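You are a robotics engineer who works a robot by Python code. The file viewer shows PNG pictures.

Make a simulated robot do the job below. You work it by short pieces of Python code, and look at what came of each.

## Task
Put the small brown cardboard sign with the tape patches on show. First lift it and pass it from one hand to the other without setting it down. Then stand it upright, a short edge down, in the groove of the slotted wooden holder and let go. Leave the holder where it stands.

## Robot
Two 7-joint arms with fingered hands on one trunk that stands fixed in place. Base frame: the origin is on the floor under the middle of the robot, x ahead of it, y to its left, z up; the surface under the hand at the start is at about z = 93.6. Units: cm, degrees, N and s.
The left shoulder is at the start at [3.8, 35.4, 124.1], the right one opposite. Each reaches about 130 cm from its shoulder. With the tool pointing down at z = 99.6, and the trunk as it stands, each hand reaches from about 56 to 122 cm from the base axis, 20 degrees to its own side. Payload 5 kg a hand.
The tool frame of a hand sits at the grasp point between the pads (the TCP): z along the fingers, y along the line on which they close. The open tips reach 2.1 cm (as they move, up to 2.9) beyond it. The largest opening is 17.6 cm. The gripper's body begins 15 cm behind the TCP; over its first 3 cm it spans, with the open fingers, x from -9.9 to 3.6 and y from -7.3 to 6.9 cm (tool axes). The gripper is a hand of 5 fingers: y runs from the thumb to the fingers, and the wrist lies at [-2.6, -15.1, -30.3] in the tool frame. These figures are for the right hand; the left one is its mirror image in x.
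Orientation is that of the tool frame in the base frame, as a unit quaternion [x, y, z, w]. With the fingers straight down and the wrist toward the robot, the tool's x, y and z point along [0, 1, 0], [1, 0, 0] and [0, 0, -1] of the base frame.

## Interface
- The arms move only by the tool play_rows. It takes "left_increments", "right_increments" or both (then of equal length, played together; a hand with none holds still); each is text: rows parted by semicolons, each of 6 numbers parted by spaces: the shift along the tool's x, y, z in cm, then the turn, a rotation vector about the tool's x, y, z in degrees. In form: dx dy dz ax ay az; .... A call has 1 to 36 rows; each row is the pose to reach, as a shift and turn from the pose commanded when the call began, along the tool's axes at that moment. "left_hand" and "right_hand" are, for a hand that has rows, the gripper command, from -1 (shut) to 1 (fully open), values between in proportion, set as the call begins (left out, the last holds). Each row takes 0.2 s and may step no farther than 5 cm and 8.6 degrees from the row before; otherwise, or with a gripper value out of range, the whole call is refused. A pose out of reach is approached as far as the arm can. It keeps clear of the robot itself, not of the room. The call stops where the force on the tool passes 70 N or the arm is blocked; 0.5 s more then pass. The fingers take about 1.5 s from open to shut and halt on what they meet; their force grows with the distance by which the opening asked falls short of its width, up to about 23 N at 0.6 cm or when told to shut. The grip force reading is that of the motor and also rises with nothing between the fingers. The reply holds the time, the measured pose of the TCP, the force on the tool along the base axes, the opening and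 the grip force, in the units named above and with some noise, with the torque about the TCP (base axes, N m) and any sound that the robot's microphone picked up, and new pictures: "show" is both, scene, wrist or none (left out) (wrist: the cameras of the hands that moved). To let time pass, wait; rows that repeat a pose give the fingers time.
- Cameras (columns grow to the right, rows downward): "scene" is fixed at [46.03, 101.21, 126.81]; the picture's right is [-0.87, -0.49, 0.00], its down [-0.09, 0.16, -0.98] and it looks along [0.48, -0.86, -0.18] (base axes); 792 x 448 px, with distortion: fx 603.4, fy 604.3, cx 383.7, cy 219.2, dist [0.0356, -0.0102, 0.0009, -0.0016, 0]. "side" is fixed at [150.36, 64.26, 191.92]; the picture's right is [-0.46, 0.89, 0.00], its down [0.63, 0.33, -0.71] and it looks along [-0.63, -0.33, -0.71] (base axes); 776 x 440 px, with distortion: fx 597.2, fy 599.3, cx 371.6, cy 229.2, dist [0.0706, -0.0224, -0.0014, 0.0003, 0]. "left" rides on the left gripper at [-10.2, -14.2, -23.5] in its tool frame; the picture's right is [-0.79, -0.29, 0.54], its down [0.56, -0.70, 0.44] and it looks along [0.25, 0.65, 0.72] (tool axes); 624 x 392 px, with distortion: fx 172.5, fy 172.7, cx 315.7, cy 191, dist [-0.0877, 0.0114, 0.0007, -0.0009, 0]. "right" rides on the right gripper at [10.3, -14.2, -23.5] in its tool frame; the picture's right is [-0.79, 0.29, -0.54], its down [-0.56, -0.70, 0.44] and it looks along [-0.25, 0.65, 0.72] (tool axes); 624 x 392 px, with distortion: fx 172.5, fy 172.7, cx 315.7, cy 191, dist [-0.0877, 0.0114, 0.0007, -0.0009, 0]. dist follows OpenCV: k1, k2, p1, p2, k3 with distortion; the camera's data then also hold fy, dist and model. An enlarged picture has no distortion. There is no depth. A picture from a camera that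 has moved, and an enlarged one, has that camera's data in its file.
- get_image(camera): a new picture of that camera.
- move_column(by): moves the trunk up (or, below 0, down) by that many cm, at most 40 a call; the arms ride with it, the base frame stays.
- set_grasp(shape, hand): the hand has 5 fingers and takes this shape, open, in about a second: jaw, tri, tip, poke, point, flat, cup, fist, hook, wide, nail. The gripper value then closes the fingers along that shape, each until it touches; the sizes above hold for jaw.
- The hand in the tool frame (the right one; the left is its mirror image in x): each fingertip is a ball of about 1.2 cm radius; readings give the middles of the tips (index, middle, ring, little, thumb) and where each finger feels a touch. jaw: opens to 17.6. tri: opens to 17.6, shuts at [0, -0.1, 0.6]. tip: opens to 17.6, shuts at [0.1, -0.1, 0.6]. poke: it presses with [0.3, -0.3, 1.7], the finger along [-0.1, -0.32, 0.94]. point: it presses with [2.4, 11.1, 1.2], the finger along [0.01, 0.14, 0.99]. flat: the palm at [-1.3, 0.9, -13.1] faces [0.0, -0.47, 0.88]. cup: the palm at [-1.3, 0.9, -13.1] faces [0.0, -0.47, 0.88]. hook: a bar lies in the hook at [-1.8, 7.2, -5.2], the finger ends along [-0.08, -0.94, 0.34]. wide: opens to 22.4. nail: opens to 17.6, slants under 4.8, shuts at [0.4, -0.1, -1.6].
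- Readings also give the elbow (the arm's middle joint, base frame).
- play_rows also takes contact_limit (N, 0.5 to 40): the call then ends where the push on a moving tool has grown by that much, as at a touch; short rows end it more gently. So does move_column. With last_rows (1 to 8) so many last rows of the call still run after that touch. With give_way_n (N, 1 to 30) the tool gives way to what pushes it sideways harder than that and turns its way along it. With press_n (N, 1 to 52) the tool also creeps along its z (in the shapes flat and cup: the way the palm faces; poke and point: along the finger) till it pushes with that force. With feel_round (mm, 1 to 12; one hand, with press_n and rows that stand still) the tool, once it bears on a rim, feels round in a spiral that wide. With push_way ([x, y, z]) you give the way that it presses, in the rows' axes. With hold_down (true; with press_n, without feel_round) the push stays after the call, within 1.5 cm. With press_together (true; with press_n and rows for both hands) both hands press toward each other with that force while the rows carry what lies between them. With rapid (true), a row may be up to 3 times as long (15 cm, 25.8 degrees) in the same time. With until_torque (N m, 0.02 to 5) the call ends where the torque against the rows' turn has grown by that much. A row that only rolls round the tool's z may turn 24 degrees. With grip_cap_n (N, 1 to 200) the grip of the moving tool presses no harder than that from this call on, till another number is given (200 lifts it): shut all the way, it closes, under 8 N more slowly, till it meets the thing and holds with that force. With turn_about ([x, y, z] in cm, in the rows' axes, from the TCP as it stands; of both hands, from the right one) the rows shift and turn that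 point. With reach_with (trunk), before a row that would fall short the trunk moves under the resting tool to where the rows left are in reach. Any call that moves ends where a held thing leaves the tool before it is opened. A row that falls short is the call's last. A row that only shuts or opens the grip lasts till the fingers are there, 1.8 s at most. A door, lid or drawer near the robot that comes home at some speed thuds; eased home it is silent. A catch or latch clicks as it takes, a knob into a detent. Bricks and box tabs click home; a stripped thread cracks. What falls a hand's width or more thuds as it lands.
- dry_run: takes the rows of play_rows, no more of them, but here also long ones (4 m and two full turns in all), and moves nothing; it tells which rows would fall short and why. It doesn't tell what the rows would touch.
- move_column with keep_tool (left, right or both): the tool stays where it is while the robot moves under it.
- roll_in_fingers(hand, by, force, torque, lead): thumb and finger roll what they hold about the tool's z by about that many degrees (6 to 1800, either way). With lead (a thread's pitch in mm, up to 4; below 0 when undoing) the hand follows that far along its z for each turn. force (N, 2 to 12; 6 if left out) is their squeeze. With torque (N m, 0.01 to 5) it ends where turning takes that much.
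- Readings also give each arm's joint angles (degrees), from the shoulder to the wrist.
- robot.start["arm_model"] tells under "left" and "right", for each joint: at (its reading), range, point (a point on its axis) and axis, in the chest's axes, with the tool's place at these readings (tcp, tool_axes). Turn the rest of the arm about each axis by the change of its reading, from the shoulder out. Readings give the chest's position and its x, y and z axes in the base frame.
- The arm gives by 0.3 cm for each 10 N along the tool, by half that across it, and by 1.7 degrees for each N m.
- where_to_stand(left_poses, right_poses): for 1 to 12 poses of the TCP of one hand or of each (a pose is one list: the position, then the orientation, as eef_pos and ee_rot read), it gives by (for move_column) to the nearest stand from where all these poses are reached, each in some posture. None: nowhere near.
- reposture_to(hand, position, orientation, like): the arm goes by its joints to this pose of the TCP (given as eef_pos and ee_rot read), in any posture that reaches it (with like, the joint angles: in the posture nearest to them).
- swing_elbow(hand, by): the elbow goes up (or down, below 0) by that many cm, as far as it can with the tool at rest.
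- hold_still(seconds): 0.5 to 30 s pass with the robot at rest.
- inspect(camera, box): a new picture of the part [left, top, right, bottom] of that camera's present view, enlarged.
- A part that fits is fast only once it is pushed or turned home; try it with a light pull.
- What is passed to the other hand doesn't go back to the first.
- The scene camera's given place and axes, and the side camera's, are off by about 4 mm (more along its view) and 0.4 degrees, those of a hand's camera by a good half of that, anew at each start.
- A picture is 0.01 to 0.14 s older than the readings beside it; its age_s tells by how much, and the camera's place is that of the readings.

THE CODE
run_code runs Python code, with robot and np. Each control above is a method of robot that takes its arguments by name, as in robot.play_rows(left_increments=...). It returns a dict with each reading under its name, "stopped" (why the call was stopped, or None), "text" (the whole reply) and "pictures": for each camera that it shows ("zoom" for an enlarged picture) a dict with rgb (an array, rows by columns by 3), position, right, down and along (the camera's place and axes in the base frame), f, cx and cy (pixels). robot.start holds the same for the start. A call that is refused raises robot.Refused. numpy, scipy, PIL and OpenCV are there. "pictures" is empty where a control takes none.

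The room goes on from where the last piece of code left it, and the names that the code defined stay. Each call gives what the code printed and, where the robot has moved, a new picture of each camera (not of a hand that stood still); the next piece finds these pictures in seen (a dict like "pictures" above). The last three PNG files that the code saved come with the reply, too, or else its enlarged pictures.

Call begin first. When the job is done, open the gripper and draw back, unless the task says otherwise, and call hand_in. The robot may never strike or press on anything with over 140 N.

Request:
begin()

```text
The code runs in /workdir/runs/start0.
time_s: 0.0
left_eef_pos: [59.03, 49.74, 120.69]
left_ee_rot: [0.706, 0.708, 0.0, -0.001]
left_force: [-0.7, 0.3, 0.3]
left_ft_torque: [0.01, -0.01, -0.03]
left_opening: 17.55
left_grip_force: 0.1
left_shape: jaw
left_fingertips: [[-1.1, 9.97, 0.68], [1.91, 9.93, 0.67], [4.76, 10.07, 0.06], [7.48, 9.79, -3.19], [0.05, -10.1, 0.42]]
left_joint angles: [69.3, 63.1, -17.7, 126.5, 77.2, -113.7, 44.3]
left_elbow: [26.8, 79.41, 117.13]
right_eef_pos: [76.43, 1.42, 118.6]
right_ee_rot: [0.707, 0.708, 0.0, 0.001]
right_force: [-0.3, 0.0, -0.2]
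right_ft_torque: [0.01, -0.03, -0.02]
right_opening: 17.56
right_grip_force: 0.0
right_shape: jaw
right_fingertips: [[1.12, 10.03, 0.6], [-1.9, 9.98, 0.64], [-4.86, 10.09, -0.03], [-7.45, 9.82, -3.18], [0.0, -10.08, 0.4]]
right_joint angles: [89.1, 6.2, -52.7, 95.6, 44.8, -116.8, 63.4]
right_elbow: [53.73, -38.13, 122.19]
trunk travel left (down, up): [-40.0, 40.1]
chest position: [3.49, 0.04, 124.04]
chest axes: [[0.9964, 0.0, -0.0845], [0.0, 1.0, -0.0002], [0.0845, 0.0002, 0.9964]]
at 0 s; pictures: scene, right, left, side
```

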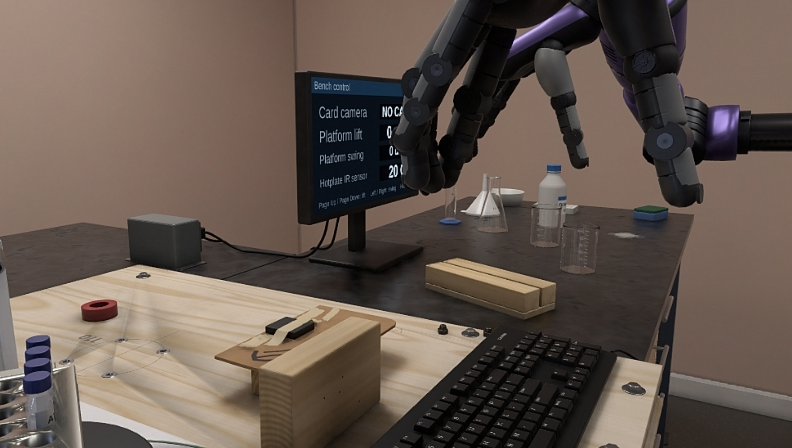

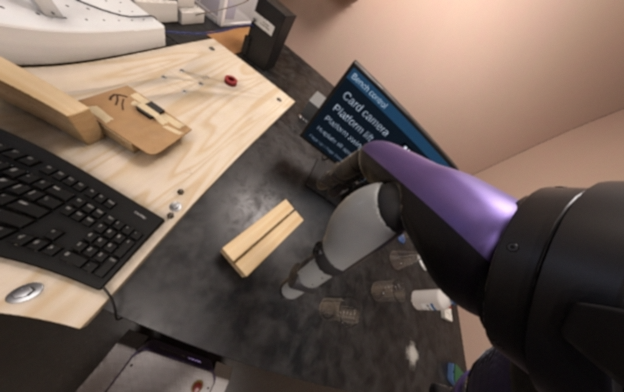

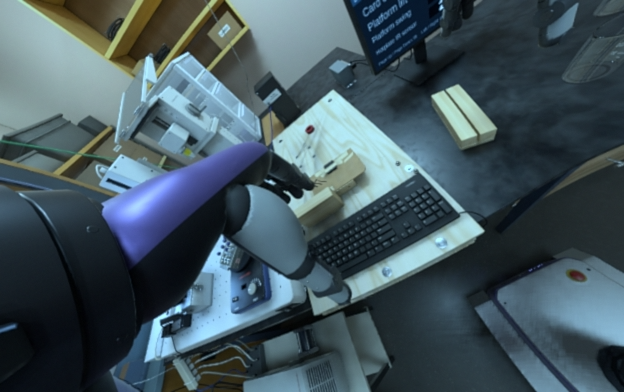

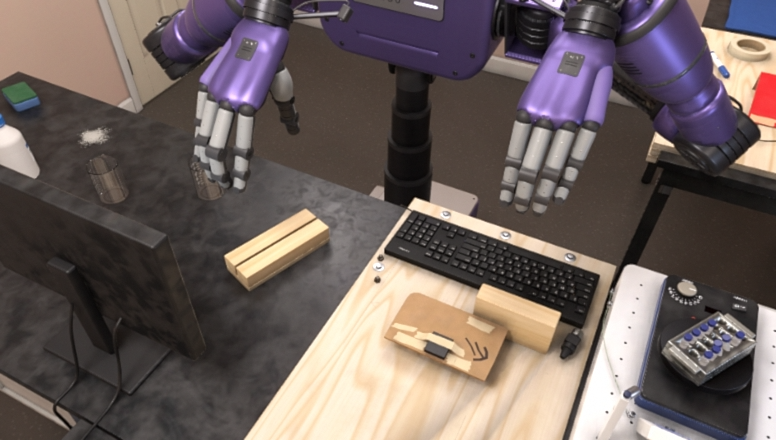

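```python
import numpy as np, cv2
from PIL import Image
print(robot.start.keys())
print(robot.start['arm_model'])
for k,p in robot.start['pictures'].items():
    print(k,{a:b for a,b in p.items() if a!='rgb'})
def save(rgb,name):
    Image.fromarray(rgb).save(name)
r=robot.inspect(camera='side',box=[370,270,590,400]); save(r['pictures']['zoom']['rgb'],'a.png'); z1=r['pictures']['zoom']
r=robot.inspect(camera='scene',box=[200,280,420,448]); save(r['pictures']['zoom']['rgb'],'b.png'); z2=r['pictures']['zoom']
r=robot.inspect(camera='right',box=[40,60,220,180]); save(r['pictures']['zoom']['rgb'],'c.png'); z3=r['pictures']['zoom']
for p in (z1,z2,z3): print({a:b for a,b in p.items() if a!='rgb'}, p['rgb'].shape)
```

```text
dict_keys(['stopped', 'text', 'time_s', 'left_eef_pos', 'left_ee_rot', 'left_force', 'left_ft_torque', 'left_opening', 'left_grip_force', 'left_shape', 'left_fingertips', 'left_joint angles', 'left_elbow', 'right_eef_pos', 'right_ee_rot', 'right_force', 'right_ft_torque', 'right_opening', 'right_grip_force', 'right_shape', 'right_fingertips', 'right_joint angles', 'right_elbow', 'trunk travel left (down, up)', 'chest position', 'chest axes', 'pictures', 'arm_model'])
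{'left': {'at': [69.34, 63.13, -17.66, 126.52, 77.17, -113.71, 44.33], 'range': [[-66.0, 170.0], [-23.0, 147.0], [-147.0, 147.0], [2.0, 144.0], [-164.0, 164.0], [-115.0, 115.0], [-172.0, 172.0]], 'point': [[0.21, 26.82, -0.06], [0.21, 35.39, -0.05], [6.58, 48.75, -2.35], [23.56, 79.42, -4.75], [29.2, 72.3, 7.44], [35.82, 52.21, 30.55], [39.54, 52.22, 26.5]], 'axis': [[0.0, -1.0, -0.0002], [0.3393, -0.0001, 0.9407], [-0.4252, -0.892, 0.1532], [0.6966, -0.4306, -0.5738], [-0.2114, 0.6412, -0.7377], [-0.5137, -0.715, -0.4742], [-0.6763, -0.0026, 0.7366]], 'slides': [False, False, False, False, False, False, False], 'tcp': [53.75, 49.67, 1.88], 'tool_axes': [[-0.0014, 1.0, 0.0023], [0.9953, 0.0011, 0.0968], [0.0968, 0.0024, -0.9953]]}, 'right': {'at': [89.11, 6.19, -52.73, 95.65, 44.78, -116.84, 63.41], 'range': [[-66.0, 170.0], [-23.0, 147.0], [-147.0, 147.0], [2.0, 144.0], [-164.0, 164.0], [-115.0, 115.0], [-172.0, 172.0]], 'point': [[0.21, -26.86, -0.06], [0.21, -35.43, -0.07], [15.1, -37.05, -0.08], [50.16, -37.91, 2.1], [53.65, -26.25, 11.21], [53.28, -1.25, 30.09], [57.01, -1.25, 26.05]], 'axis': [[0.0, -1.0, -0.0002], [-0.0011, 0.0002, -1.0], [0.9942, -0.1079, -0.0011], [-0.0644, -0.6021, 0.7958], [-0.0117, 0.7979, 0.6027], [0.6571, -0.4482, 0.6061], [0.6778, -0.0006, -0.7353]], 'slides': [False, False, False, False, False, False, False], 'tcp': [71.28, 1.36, 1.46], 'tool_axes': [[0.0009, 1.0, 0.0], [0.9951, -0.0008, 0.0988], [0.0988, -0.0001, -0.9951]]}}
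scene {'position': array([ 46.03, 101.21, 126.81]), 'right': array([-0.8727, -0.4883,  0.    ]), 'down': array([-0.09  ,  0.1609, -0.9829]), 'along': array([ 0.4799, -0.8577, -0.1844]), 'f': 603.4, 'cx': 383.7, 'cy': 219.2, 'fy': 604.3, 'dist': array([ 0.0356, -0.0102,  0.0009, -0.0016,  0.    ]), 'model': 'radial', 'age_s': 0.124}
right {'position': array([ 62.28,  11.72, 142.08]), 'right': array([ 0.2867, -0.791 ,  0.5404]), 'down': array([-0.7027, -0.557 , -0.4425]), 'along': array([ 0.6512, -0.253 , -0.7156]), 'f': 172.5, 'cx': 315.7, 'cy': 191.0, 'fy': 172.7, 'dist': array([-0.0877,  0.0114,  0.0007, -0.0009,  0.    ]), 'model': 'radial', 'age_s': 0.035}
left {'position': array([ 44.81,  39.34, 144.15]), 'right': array([-0.2866, -0.7902, -0.5416]), 'down': array([-0.7037,  0.5574, -0.4408]), 'along': array([ 0.6502,  0.2547, -0.7158]), 'f': 172.5, 'cx': 315.7, 'cy': 191.0, 'fy': 172.7, 'dist': array([-0.0877,  0.0114,  0.0007, -0.0009,  0.    ]), 'model': 'radial', 'age_s': 0.023}
side {'position': array([150.36,  64.26, 191.92]), 'right': array([-0.4638,  0.8859,  0.    ]), 'down': array([ 0.6262,  0.3278, -0.7074]), 'along': array([-0.6267, -0.3281, -0.7068]), 'f': 597.2, 'cx': 371.6, 'cy': 229.2, 'fy': 599.3, 'dist': array([ 0.0706, -0.0224, -0.0014,  0.0003,  0.    ]), 'model': 'radial', 'age_s': 0.067}
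{'position': array([150.36,  64.26, 191.92]), 'right': array([-0.4638,  0.8859,  0.    ]), 'down': array([ 0.6262,  0.3278, -0.7074]), 'along': array([-0.6267, -0.3281, -0.7068]), 'f': 2047.3, 'cx': 19.8, 'cy': -138.5, 'age_s': 0.067} (443, 776, 3)
{'position': array([ 46.03, 101.21, 126.81]), 'right': array([-0.8727, -0.4883,  0.    ]), 'down': array([-0.09  ,  0.1609, -0.9829]), 'along': array([ 0.4799, -0.8577, -0.1844]), 'f': 1617.2, 'cx': 592.1, 'cy': -161.9, 'age_s': 0.124} (447, 792, 3)
{'position': array([ 62.28,  11.72, 142.08]), 'right': array([ 0.2867, -0.791 ,  0.5404]), 'down': array([-0.7027, -0.557 , -0.4425]), 'along': array([ 0.6512, -0.253 , -0.7156]), 'f': 460.4, 'cx': 883.3, 'cy': 418.5, 'age_s': 0.035} (388, 624, 3)
at 0 s; pictures: a.png, b.png, c.png
```

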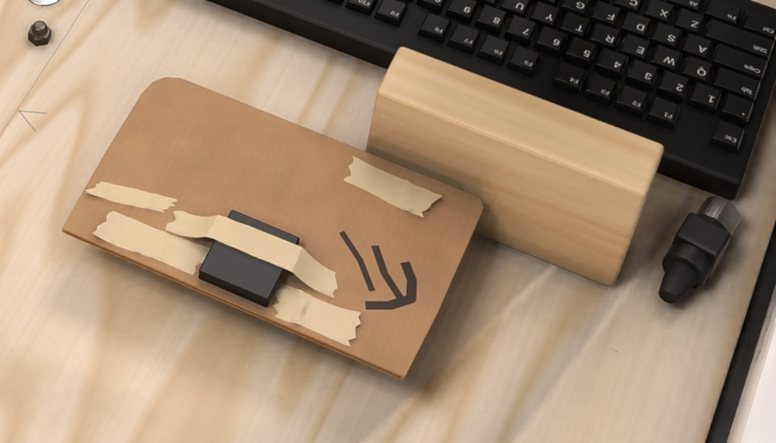

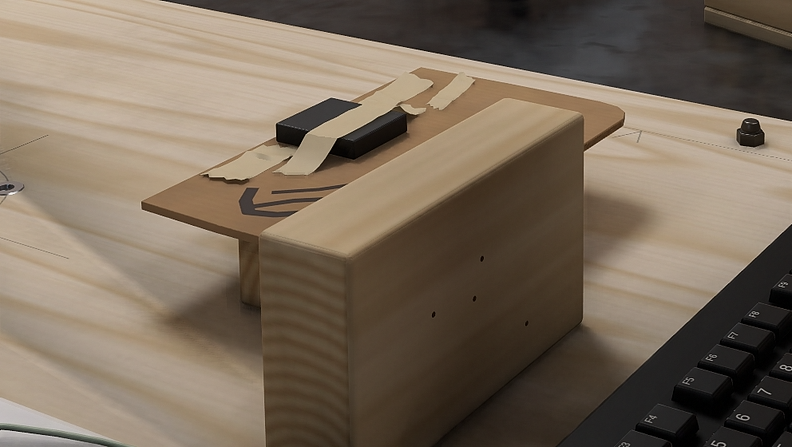

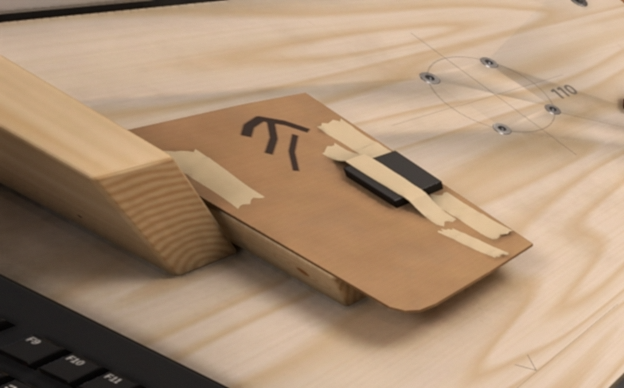

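```python
r=robot.inspect(camera='side',box=[200,190,360,300]); save(r['pictures']['zoom']['rgb'],'a.png'); h1=r['pictures']['zoom']
r=robot.inspect(camera='scene',box=[410,235,570,330]); save(r['pictures']['zoom']['rgb'],'b.png'); h2=r['pictures']['zoom']
r=robot.inspect(camera='right',box=[195,190,335,285]); save(r['pictures']['zoom']['rgb'],'c.png'); h3=r['pictures']['zoom']
def ray(p,u,v):
    x=(u-p['cx'])/p['f']; y=(v-p['cy'])/p.get('fy',p['f'])
    if 'dist' in p and p['dist'] is not None:
        K=np.array([[p['f'],0,p['cx']],[0,p.get('fy',p['f']),p['cy']],[0,0,1]])
        x,y=cv2.undistortPointsIter(np.array([[[u,v]]],float),K,np.array(p['dist']),None,None,(3,100,1e-9)).ravel()
    d=x*np.array(p['right'])+y*np.array(p['down'])+np.array(p['along'])
    return np.array(p['position']),d/np.linalg.norm(d)
def tri(*obs):
    A=np.zeros((3,3));b=np.zeros(3);rs=[]
    for p,u,v in obs:
        o,d=ray(p,u,v);M=np.eye(3)-np.outer(d,d);A+=M;b+=M@o;rs.append((o,M))
    X=np.linalg.solve(A,b)
    return X.round(2),[round(float(np.linalg.norm(M@(X-o))),2) for o,M in rs]
def onz(p,u,v,z):
    o,d=ray(p,u,v);return o+d*(z-o[2])/d[2]
def proj(p,X):
    X=np.atleast_2d(X)-np.array(p['position'])
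    c=np.stack([X@np.array(p['right']),X@np.array(p['down']),X@np.array(p['along'])],1)
    K=np.array([[p['f'],0,p['cx']],[0,p.get('fy',p['f']),p['cy']],[0,0,1]])
    return cv2.projectPoints(c,np.zeros(3),np.zeros(3),K,np.array(p.get('dist',np.zeros(5))))[0].reshape(-1,2)
print('sign far-left',tri((z1,405,376),(z2,141,203),(z3,306,93)))
print('sign far-right',tri((z1,63,230),(z2,420,67),(z3,533,243)))
print('sign near-left',tri((z1,485,200),(z3,128,130)))
print('sign near-right',tri((z1,163,70),(z2,637,112),(z3,408,316)))
print('block top near-right',tri((z1,400,47),(z2,583,114),(z3,96,178)))
print('block top far-right',tri((z1,377,93),(z2,505,98),(z3,168,157)))
print('block top near-left',tri((z1,663,146),(z2,350,259)))
print('block top far-left',tri((z1,643,195),(z2,259,236)))
print('block bot far-right',tri((z3,236,250),(z1,366,150)))
print('block bot near-right',tri((z3,178,274),(z2,583,323)))
print('black box',tri((z1,199,277),(z2,331,97),(z3,443,183)))
```

```text
sign far-left (array([ 92.7 ,  55.88, 100.02]), [0.22, 0.17, 0.27])
sign far-right (array([ 92.69,  36.41, 100.05]), [0.27, 0.26, 0.31])
sign near-left (array([ 81.39,  55.84, 100.78]), [0.61, 0.61])
sign near-right (array([80.17, 36.49, 99.95]), [0.31, 0.34, 0.46])
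block top near-right (array([ 76.04,  48.87, 104.52]), [0.22, 0.28, 0.32])
block top far-right (array([ 79.54,  48.94, 104.52]), [0.17, 0.22, 0.15])
block top near-left (array([ 75.8 ,  63.71, 104.48]), [0.12, 0.12])
block top far-left (array([ 79.45,  63.68, 104.46]), [0.07, 0.07])
block bot far-right (array([78.98, 48.34, 97.75]), [0.75, 0.75])
block bot near-right (array([76.14, 48.83, 95.82]), [0.38, 0.38])
black box (array([ 92.33,  44.19, 100.77]), [0.35, 0.31, 0.2])
at 0 s; pictures: a.png, b.png, c.png
```

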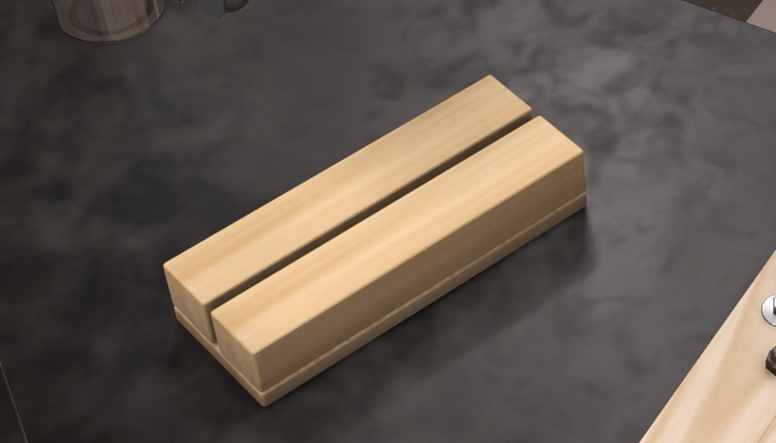

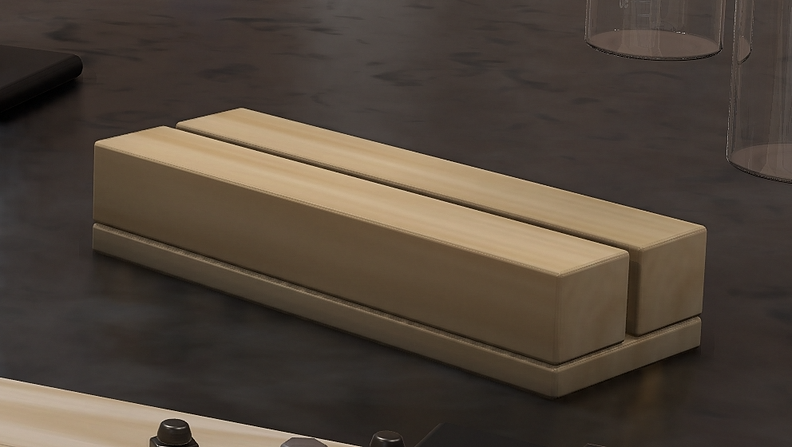

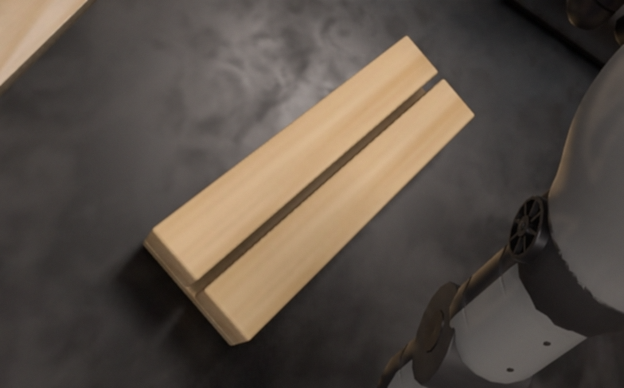

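```python
print('far +y',tri((h1,256,354),(h2,94,143),(h3,407,36)))
print('far groove +y',tri((h1,212,311),(h2,164,126),(h3,438,73)))
print('far groove -y',tri((h1,204,304),(h2,176,123),(h3,444,79)))
print('far -y',tri((h1,164,265),(h2,243,108),(h3,475,115)))
print('near +y',tri((h1,583,151),(h2,558,275),(h3,152,230)))
print('near groove +y',tri((h1,540,115),(h2,629,251),(h3,196,281)))
print('near groove -y',tri((h1,532,109),(h2,640,249),(h3,204,290)))
print('near -y',tri((h1,490,74),(h2,706,227),(h3,249,341)))
print('near +y bottom',tri((h1,586,207),(h2,555,398),(h3,143,244)))
print('near +y base top',tri((h1,586,193),(h2,557,367)))
print('far +y bottom',tri((h1,264,407),(h2,93,250)))
S=robot.start['pictures']
print('riser right-near bottom',onz(z3,347,303,95.6), onz(z3,365,294,95.6))
print('riser left bottom',onz(z2,240,302,95.6))
print('monitor corners',tri((S['scene'],297,72),(S['right'],355,61),(S['side'],166,237)))
print('monitor bottom',tri((S['scene'],300,224),(S['right'],300,135),(S['side'],202,358)))
print('keyboard',tri((S['scene'],496,331),(S['right'],165,220),(S['side'],385,251)))
print('keyboard',tri((S['scene'],616,356),(S['right'],103,289),(S['side'],410,210)))
print('beaker1',tri((S['scene'],578,268),(S['side'],210,190)))
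print('beaker2',tri((S['scene'],545,243),(S['side'],113,194)))
r=robot.inspect(camera='left',box=[280,130,400,240]); save(r['pictures']['zoom']['rgb'],'c.png'); z4=r['pictures']['zoom']
r=robot.inspect(camera='scene',box=[200,300,340,400]); save(r['pictures']['zoom']['rgb'],'b.png'); z5=r['pictures']['zoom']
```

```text
far +y (array([91.64,  4.47, 98.36]), [0.36, 0.28, 0.48])
far groove +y (array([90.32,  0.82, 98.38]), [0.29, 0.29, 0.43])
far groove -y (array([90.12,  0.16, 98.39]), [0.29, 0.31, 0.45])
far -y (array([88.81, -3.42, 98.37]), [0.32, 0.38, 0.49])
near +y (array([71.27, 11.83, 98.19]), [0.23, 0.28, 0.39])
near groove +y (array([69.92,  8.24, 98.23]), [0.24, 0.32, 0.42])
near groove -y (array([69.71,  7.58, 98.18]), [0.23, 0.31, 0.42])
near -y (array([68.38,  3.95, 98.21]), [0.25, 0.32, 0.46])
near +y bottom (array([71.28, 11.77, 93.84]), [0.26, 0.35, 0.4])
near +y base top (array([70.99, 11.9 , 94.87]), [0.19, 0.19])
far +y bottom (array([91.47,  4.43, 93.86]), [0.14, 0.14])
riser right-near bottom [80.86783736 42.15738456 95.6       ] [82.29021478 42.13666064 95.6       ]
riser left bottom [89.13513854 54.01295384 95.6       ]
monitor corners (array([112.82,  12.29, 132.82]), [0.51, 0.58, 0.5])
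monitor bottom (array([113.6 ,  12.25, 104.91]), [0.25, 0.4, 0.44])
keyboard (array([70.89, 25.53, 96.76]), [0.1, 0.43, 0.39])
keyboard (array([55.94, 24.95, 96.21]), [0.43, 0.53, 0.16])
beaker1 (array([ 69.92, -22.87,  94.09]), [0.1, 0.1])
beaker2 (array([ 81.84, -42.74,  93.96]), [0.18, 0.18])
at 0 s; pictures: c.png, b.png
```

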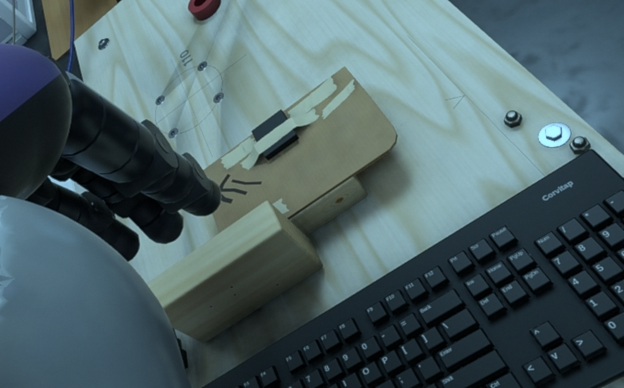

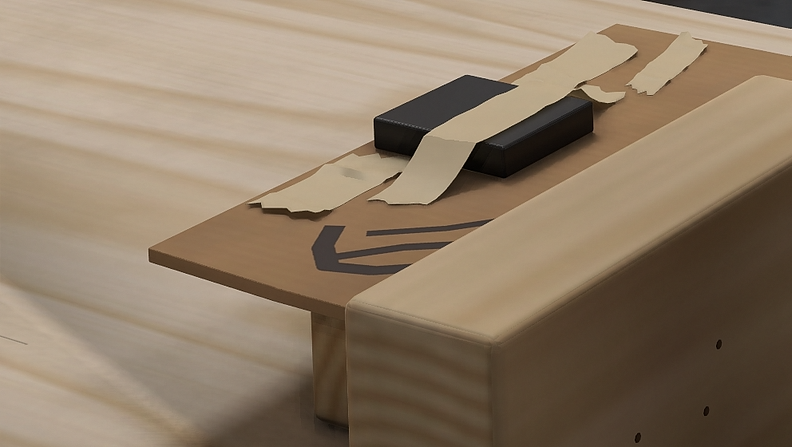

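```python
from scipy.spatial.transform import Rotation as Rot, Slerp
last=dict(robot.start)
def upd(r):
    for k,v in r.items():
        if k not in('pictures',): last[k]=v
    return r
def pose(h):
    return np.array(last[h+'_eef_pos'],float), Rot.from_quat(last[h+'_ee_rot'])
def mkrows(h,P,R=None,step=2.5,ang=5.0,n=None,hold=0,smooth=True):
    p0,R0=pose(h)
    if R is None: R=R0
    d=R0.inv().apply(np.array(P,float)-p0); rv=(R0.inv()*R).as_rotvec(degrees=True)
    if n is None: n=int(max(1,np.ceil(max(np.linalg.norm(d)/step,np.linalg.norm(rv)/ang))))
    t=np.arange(1,n+1)/n
    if smooth and n>3: t=0.5*t+0.5*(3*t*t-2*t**3)
    t=np.r_[t,[1.0]*hold]
    return '; '.join(' '.join('%.3f'%x for x in np.r_[d*s,rv*s]) for s in t), n
def brief(r):
    print('stopped:',r.get('stopped'),'t',r.get('time_s'))
    for h in('left','right'):
        if h+'_eef_pos' in r:
            print(' ',h,r[h+'_eef_pos'],r[h+'_ee_rot'],'F',r[h+'_force'],'open',r[h+'_opening'],'gf',r[h+'_grip_force'],'J',r.get(h+'_joint angles'),'elb',r.get(h+'_elbow'))
def move(h,P,R=None,grip=None,step=2.5,ang=5.0,hold=0,quiet=False,**kw):
    s,n=mkrows(h,P,R,step,ang,hold=hold)
    a={h+'_increments':s}
    if grip is not None: a[h+'_hand']=grip
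    r=upd(robot.play_rows(**a,**kw))
    if not quiet: brief(r)
    return r
def dry(h,P,R=None):
    s,n=mkrows(h,P,R,4,7)
    r=robot.dry_run(**{h+'_increments':s}); print(h,n,r['text']); return r
def axes(y,z):
    y=np.array(y,float);z=np.array(z,float);z/=np.linalg.norm(z);y-=z*(y@z);y/=np.linalg.norm(y)
    return Rot.from_matrix(np.stack([np.cross(y,z),y,z],1))
Rdown=axes([1,0,0],[0,0,-1])
print('vials',tri((S['scene'],37,340),(S['side'],680,345)))
dry('left',[86.5,45.5,100],Rdown)
Rins=axes([0.34,0.94,0],[0,0,-1])
dry('right',[79,4.6,111],Rins)
for a in (0,30,45,60):
    Rx=Rot.from_euler('x',-a,degrees=True)
    n=Rx.apply([0,0,1]);s=Rx.apply([0,1,0])
    C=np.array([80,15,125.])
    print(a,n,s)
    dry('left',C,Rx*Rdown)
    dry('right',C-6.5*s,axes(n,s))
```

```text
vials (array([ 80.72,  81.37, 113.1 ]), [0.08, 0.08])
left 9 every row is in reach
left fingertips at the last pose, as now bent (base frame): [[96.3, 44.3, 99.4], [96.3, 47.3, 99.3], [96.4, 50.2, 100.0], [96.2, 52.9, 103.2], [76.2, 45.5, 99.6]]
right 11 every row is in reach
right fingertips at the last pose, as now bent (base frame): [[81.2, 14.3, 110.4], [84.1, 13.3, 110.3], [86.8, 12.4, 111.0], [89.3, 11.1, 114.2], [75.4, -5.0, 110.6]]
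0 [0. 0. 1.] [0. 1. 0.]
left 11 every row is in reach
left fingertips at the last pose, as now bent (base frame): [[89.8, 13.8, 124.3], [89.8, 16.8, 124.2], [89.9, 19.7, 124.9], [89.6, 22.4, 128.1], [69.7, 14.9, 124.5]]
right 18 every row is in reach
right fingertips at the last pose, as now bent (base frame): [[78.8, 9.0, 135.0], [81.8, 9.1, 135.0], [84.7, 8.4, 135.1], [87.4, 5.2, 134.8], [79.9, 8.8, 114.9]]
30 [0.        0.5       0.8660254] [ 0.         0.8660254 -0.5      ]
left 11 every row is in reach
left fingertips at the last pose, as now bent (base frame): [[89.8, 13.6, 125.0], [89.8, 16.2, 123.4], [89.9, 19.1, 122.5], [89.6, 23.0, 124.0], [69.7, 14.7, 124.6]]
right 15 every row is in reach
right fingertips at the last pose, as now bent (base frame): [[78.8, 14.8, 136.6], [81.8, 14.9, 136.5], [84.7, 14.3, 137.0], [87.4, 11.4, 138.3], [79.9, 4.6, 119.3]]
45 [0.         0.70710678 0.70710678] [ 0.          0.70710678 -0.70710678]
left 11 every row is in reach
left fingertips at the last pose, as now bent (base frame): [[89.8, 13.7, 125.3], [89.8, 15.8, 123.1], [89.9, 18.3, 121.5], [89.6, 22.5, 121.9], [69.7, 14.7, 124.6]]
right 15 every row is in reach
right fingertips at the last pose, as now bent (base frame): [[78.8, 17.8, 136.2], [81.8, 17.8, 136.1], [84.7, 17.4, 136.7], [87.4, 14.9, 138.8], [79.9, 3.4, 122.1]]
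60 [0.        0.8660254 0.5      ] [ 0.         0.5       -0.8660254]
left 11 every row is in reach
left fingertips at the last pose, as now bent (base frame): [[89.8, 13.8, 125.6], [89.8, 15.2, 122.9], [89.9, 17.3, 120.8], [89.6, 21.4, 120.0], [69.7, 14.6, 124.7]]
right 14 every row is in reach
right fingertips at the last pose, as now bent (base frame): [[78.8, 20.6, 135.1], [81.8, 20.6, 135.0], [84.7, 20.4, 135.7], [87.4, 18.5, 138.3], [79.9, 3.1, 125.2]]
at 0 s; pictures: scene, side
```

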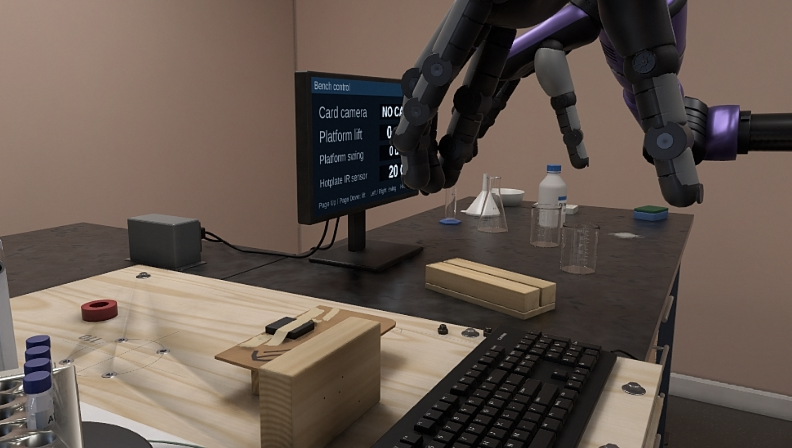

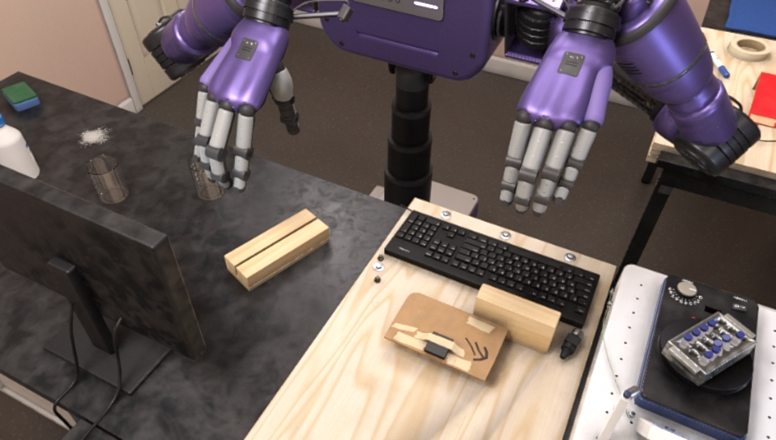

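```python
r=move('left',[86.5,45.3,116],Rdown,grip=0.8)
print(r['left_fingertips'])
```

```text
stopped: None t 3.6
  left [86.44, 45.11, 116.0] [0.706, 0.708, 0.001, -0.002] F [1.2, -0.3, 0.3] open 15.68 gf 0.1 J [82.7, 46.4, -44.1, 94.5, 58.7, -97.6, 32.6] elb [39.86, 69.77, 119.57]
  right [76.41, 1.26, 118.48] [0.707, 0.707, 0.0, 0.001] F [-0.7, -0.4, 0.6] open 17.56 gf 0.0 J [89.3, 6.2, -52.6, 95.6, 44.9, -117.0, 63.4] elb [53.89, -37.79, 121.94]
[[-0.98, 9.2, 0.72], [1.93, 9.08, 0.71], [4.77, 9.29, 0.0], [7.54, 9.25, -2.89], [-0.01, -9.35, 0.47]]
at 4 s; pictures: scene, left, side
```

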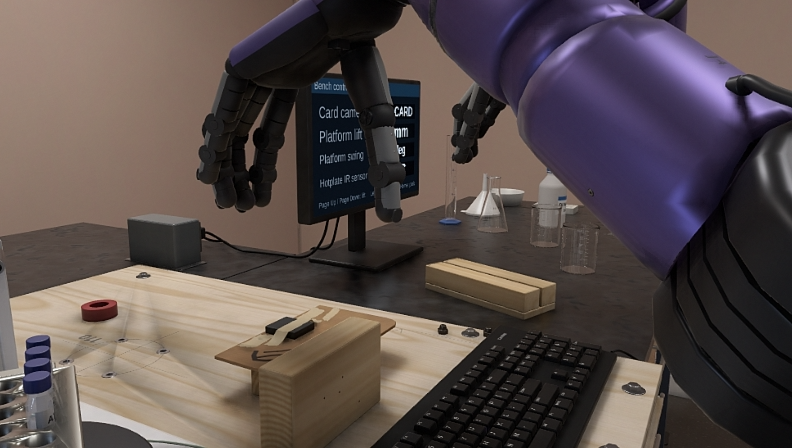

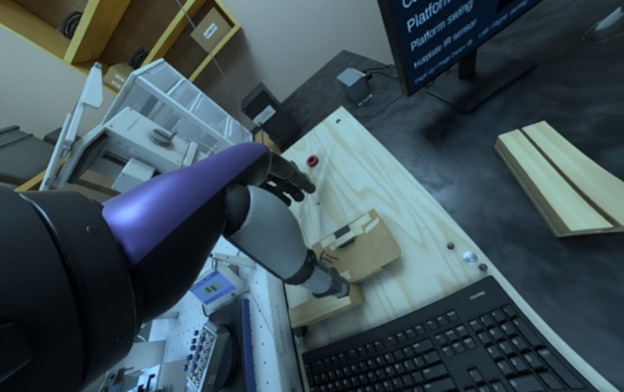

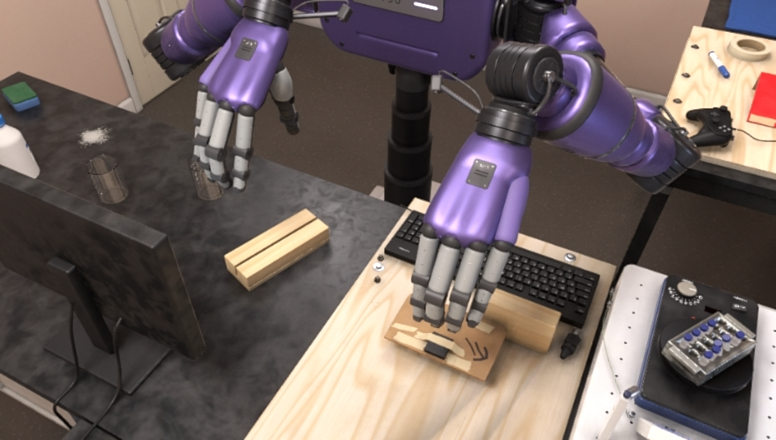

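```python
def tips(h):
    p,R=pose(h); return p+R.apply(np.array(last[h+'_fingertips']))
def overlay(p,pts=(),polys=(),rad=None):
    im=p['rgb'].copy()
    for X in pts:
        u=proj(p,X)[0]
        dist=(np.array(X)-p['position'])@p['along']
        cv2.circle(im,tuple(int(round(a)) for a in u),2,(255,0,0),-1)
        if rad: cv2.circle(im,tuple(int(round(a)) for a in u),int(rad*p['f']/dist),(0,255,0),1)
    for P in polys:
        u=proj(p,np.array(P)); cv2.polylines(im,[np.round(u*16).astype(np.int32)],True,(0,255,255),1,cv2.LINE_AA,4)
    return im
def zoom(cam,box):
    return robot.inspect(camera=cam,box=[int(b) for b in box])['pictures']['zoom']
def zoomat(cam,X,w,src=None):
    p=(src or seen)[cam]; u=proj(p,X)[0]; H,W=p['rgb'].shape[:2]; h=w*H/W
    l=np.clip(u[0]-w/2,0,W-w); t=np.clip(u[1]-h/2,0,H-h)
    return zoom(cam,[l,t,l+w,t+h])
sign=np.array([[92.7,55.88,100],[92.7,36.4,100],[80.2,36.45,100],[80.2,55.9,100]])
l1=zoom('left',[295,195,425,305]); save(overlay(l1,tips('left'),[sign],1.2),'a.png')
s1=zoom('scene',[180,120,420,250]); save(overlay(s1,tips('left'),[],1.2),'b.png')
s2=zoom('side',[370,260,590,390]); save(overlay(s2,tips('left'),[sign],1.2),'c.png')
```

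```text
at 4 s; pictures: a.png, b.png, c.png
```

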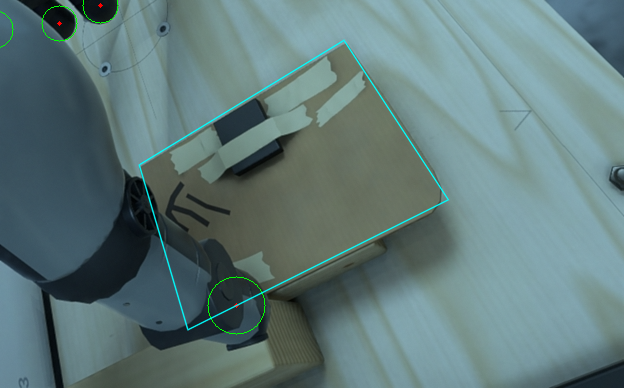

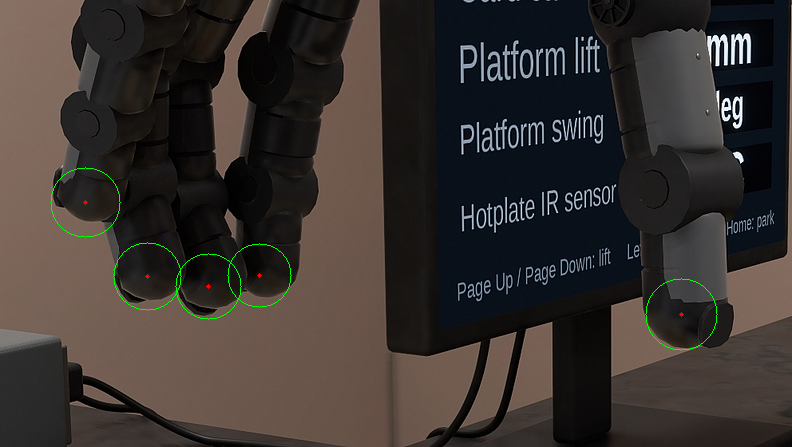

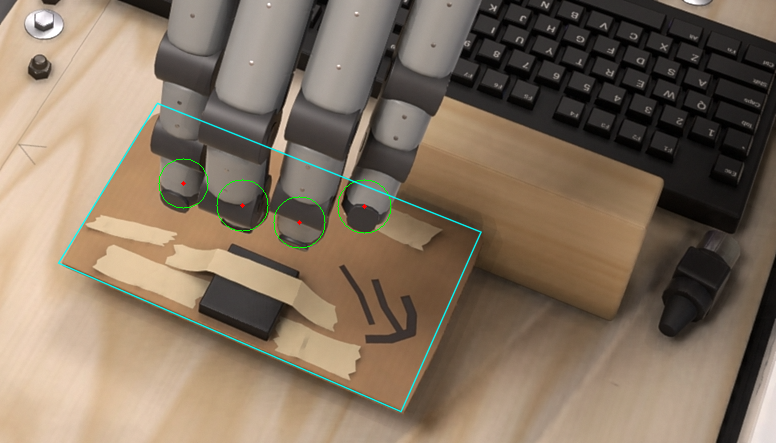

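```python
r=move('left',[86.4,45.2,104.5],Rdown,grip=0.68,step=1.5,contact_limit=8)
print(r['left_fingertips']); print(tips('left').round(2))
sign=np.array([[92.7,55.88,100],[92.7,36.4,100],[80.05,36.45,100],[80.05,55.9,100]])
l1=zoom('left',[270,150,440,320]); save(overlay(l1,tips('left'),[sign],1.2),'a.png')
s1=zoom('scene',[180,250,440,420]); save(overlay(s1,tips('left'),[],1.2),'b.png')
s2=zoom('right',[40,50,220,180]); save(overlay(s2,tips('left'),[sign],1.2),'c.png')
```

```text
stopped: None t 8.9
  left [86.4, 45.29, 104.58] [0.709, 0.705, -0.002, 0.001] F [-0.2, -0.1, 0.1] open 14.71 gf 0.1 J [72.4, 50.1, -45.1, 99.4, 56.1, -88.8, 34.8] elb [36.39, 72.14, 114.0]
  right [76.42, 1.26, 118.47] [0.707, 0.707, 0.0, 0.001] F [0.3, 0.0, -0.2] open 17.56 gf 0.0 J [89.2, 6.2, -52.6, 95.6, 44.9, -117.0, 63.4] elb [53.9, -37.77, 121.95]
[[-1.02, 8.61, 0.75], [1.89, 8.58, 0.75], [4.88, 8.7, -0.03], [7.55, 8.8, -2.72], [0.03, -8.77, 0.42]]
[[ 95.    44.22 103.82]
 [ 94.99  47.13 103.81]
 [ 95.13  50.12 104.58]
 [ 95.25  52.8  107.26]
 [ 77.63  45.37 104.17]]
at 9 s; pictures: scene, left, side, a.png, b.png, c.png
```

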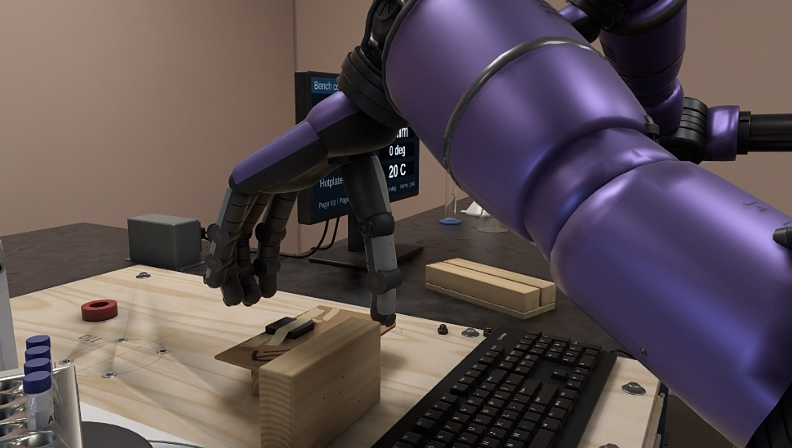

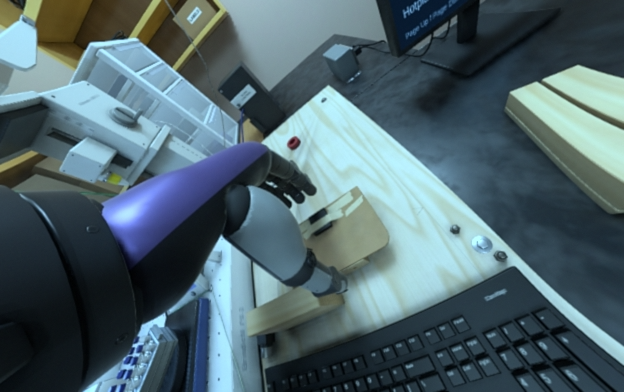

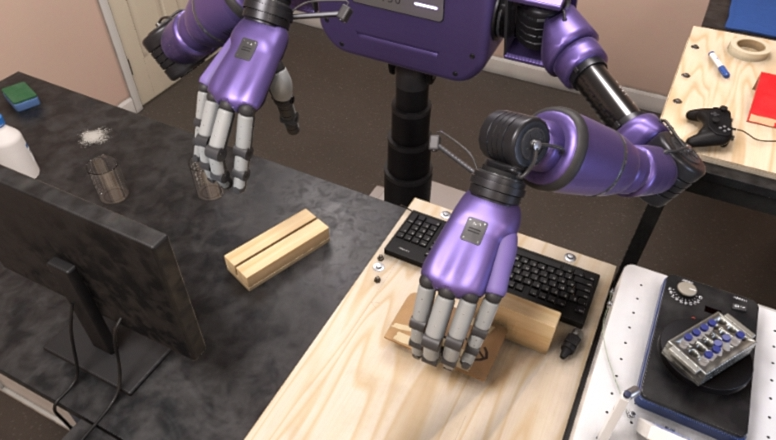

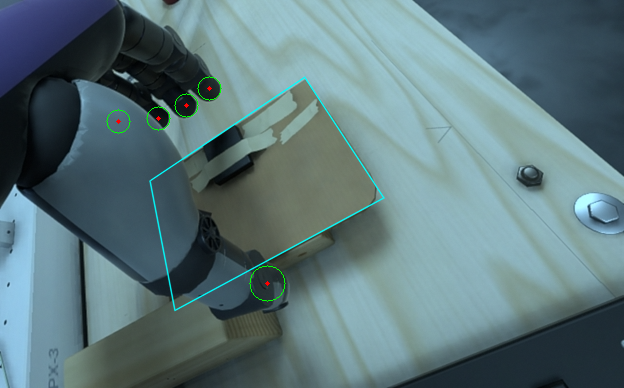

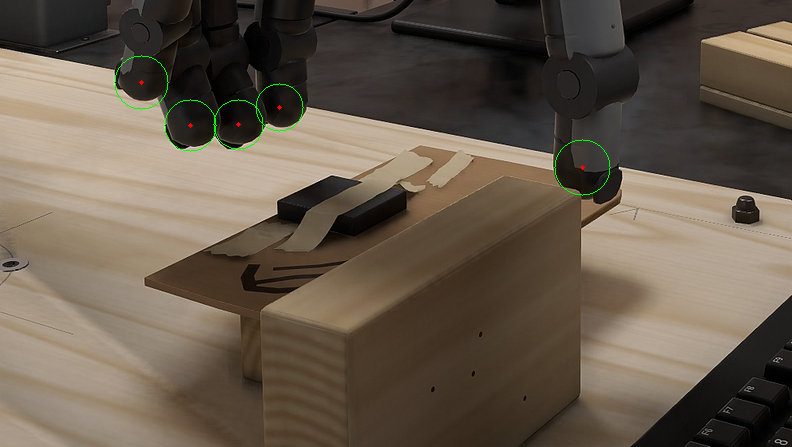

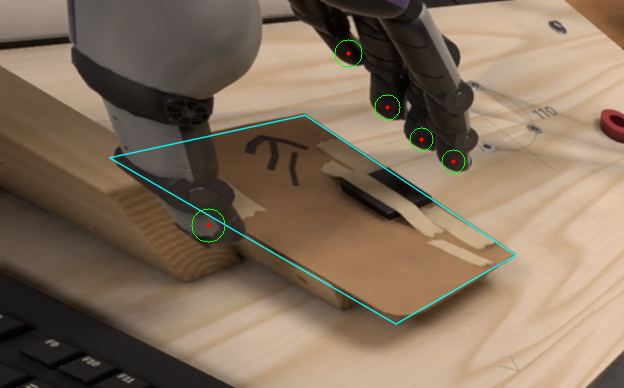

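```python
r=move('left',[86.35,45.3,99.6],Rdown,step=1.0,contact_limit=4)
print(r['left_fingertips']); print(tips('left').round(2))
l1=zoom('left',[270,150,440,320]); save(overlay(l1,tips('left'),[sign],1.2),'a.png')
s1=zoom('scene',[180,250,440,420]); save(overlay(s1,tips('left'),[],1.2),'b.png')
s2=zoom('right',[40,50,220,180]); save(overlay(s2,tips('left'),[sign],1.2),'c.png')
```

```text
stopped: None t 11.4
  left [86.4, 45.29, 99.45] [0.707, 0.707, 0.001, 0.0] F [0.2, 0.8, 0.6] open 14.71 gf 0.2 J [68.2, 50.8, -45.6, 100.6, 53.6, -85.4, 36.0] elb [35.28, 72.43, 111.76]
  right [76.44, 1.27, 118.46] [0.707, 0.707, 0.0, 0.0] F [-0.8, 0.5, -0.1] open 17.56 gf 0.0 J [89.3, 6.2, -52.6, 95.6, 44.9, -117.0, 63.4] elb [53.9, -37.77, 121.95]
[[-1.02, 8.61, 0.75], [1.89, 8.58, 0.75], [4.88, 8.7, -0.03], [7.55, 8.8, -2.72], [0.03, -8.77, 0.42]]
[[ 95.01  44.27  98.71]
 [ 94.98  47.18  98.71]
 [ 95.1   50.17  99.5 ]
 [ 95.2   52.84 102.19]
 [ 77.63  45.32  99.02]]
at 11 s; pictures: scene, left, side, a.png, b.png, c.png
```

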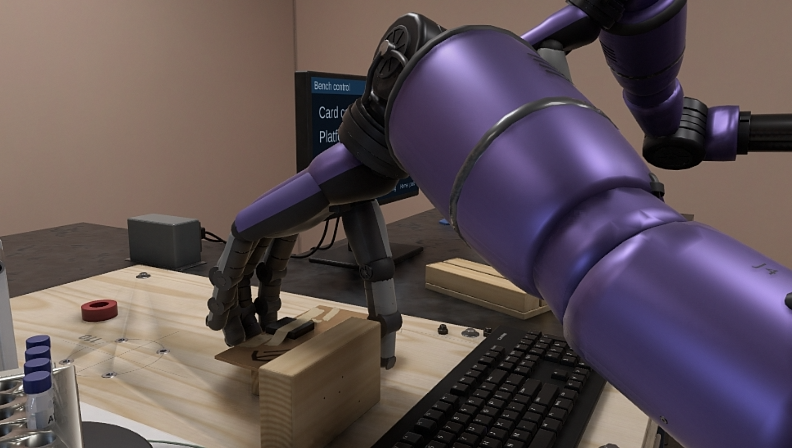

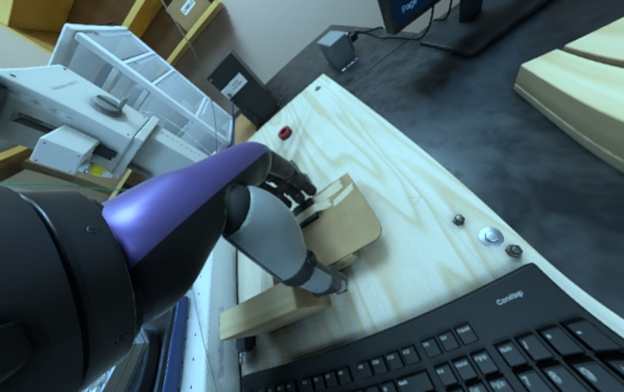

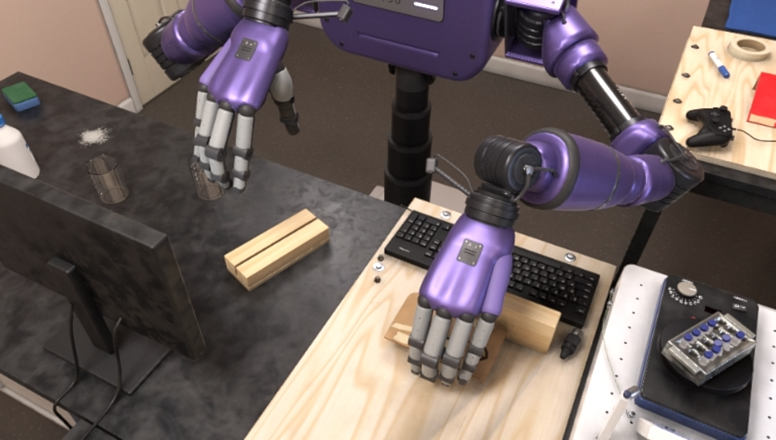

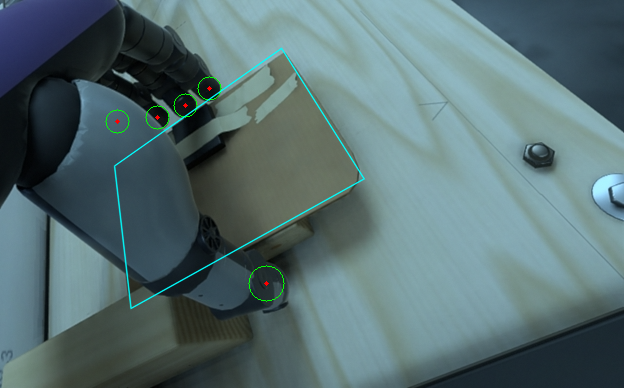

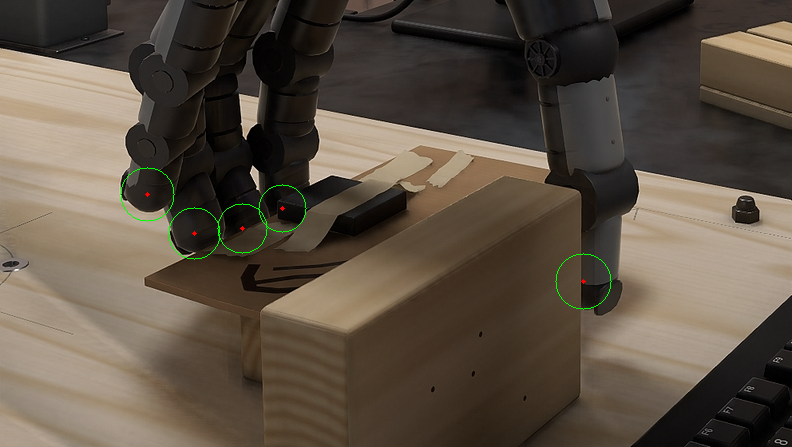

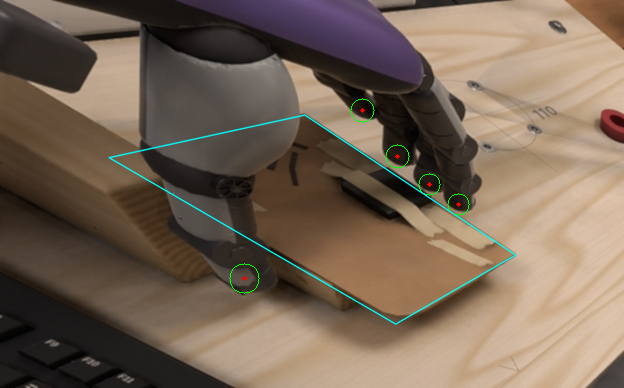

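```python
Z='0 0 0 0 0 0'
r=upd(robot.play_rows(left_increments='; '.join([Z]*6),left_hand=0.28,grip_cap_n=7))
print(r['text']); print(tips('left').round(2))
l1=zoom('left',[270,150,440,320]); save(overlay(l1,tips('left'),[sign],1.2),'a.png')
s1=zoom('scene',[180,250,440,420]); save(overlay(s1,tips('left'),[],1.2),'b.png')
s2=zoom('right',[40,50,220,180]); save(overlay(s2,tips('left'),[sign],1.2),'c.png')
```

```text
time_s: 13.2
left_eef_pos: [86.4, 45.25, 99.48]
left_ee_rot: [0.707, 0.707, 0.002, 0.0]
left_force: [0.0, -0.1, -0.2]
left_mean force: [-0.33, 0.13, -0.17]
left_ft_torque: [0.02, 0.01, 0.03]
left_opening: 11.84
left_grip_force: 7.1
left_shape: jaw
left_fingertips: [[-0.93, 7.06, 0.71], [1.89, 7.13, 0.76], [4.76, 7.16, 0.09], [7.15, 6.31, -1.85], [0.01, -7.45, 0.56]]
left_touch: [[-1.13, 6.19, 0.11], [1.96, 6.17, 0.22], [4.75, 6.09, 0.03], -, [-0.02, -6.23, 0.15]]
left_joint angles: [68.3, 50.8, -45.7, 100.7, 53.4, -85.4, 36.0]
left_elbow: [35.26, 72.36, 111.48]
right_eef_pos: [76.42, 1.27, 118.47]
right_ee_rot: [0.707, 0.707, 0.0, 0.001]
right_force: [1.4, 0.0, 0.8]
right_mean force: [-0.05, 0.13, -0.02]
right_ft_torque: [-0.01, 0.02, 0.04]
right_opening: 17.56
right_grip_force: 0.1
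right_shape: jaw
right_fingertips: [[1.12, 10.03, 0.6], [-1.9, 9.98, 0.64], [-4.86, 10.09, -0.03], [-7.45, 9.82, -3.18], [0.0, -10.08, 0.4]]
right_joint angles: [89.2, 6.2, -52.6, 95.6, 44.9, -117.0, 63.4]
right_elbow: [53.85, -37.83, 121.83]
left joints allow a turn about the tool's z of: [120.0, -150.0]
trunk travel left (down, up): [-40.0, 40.1]
chest position: [3.62, 0.05, 124.01]
chest axes: [[0.9963, 0.0, -0.0854], [0.0, 1.0, -0.0001], [0.0854, 0.0001, 0.9963]]
[[ 93.46  44.32  98.79]
 [ 93.53  47.14  98.75]
 [ 93.56  50.01  99.42]
 [ 92.7   52.39 101.37]
 [ 78.95  45.26  98.9 ]]
at 13 s; pictures: scene, left, side, a.png, b.png, c.png
```

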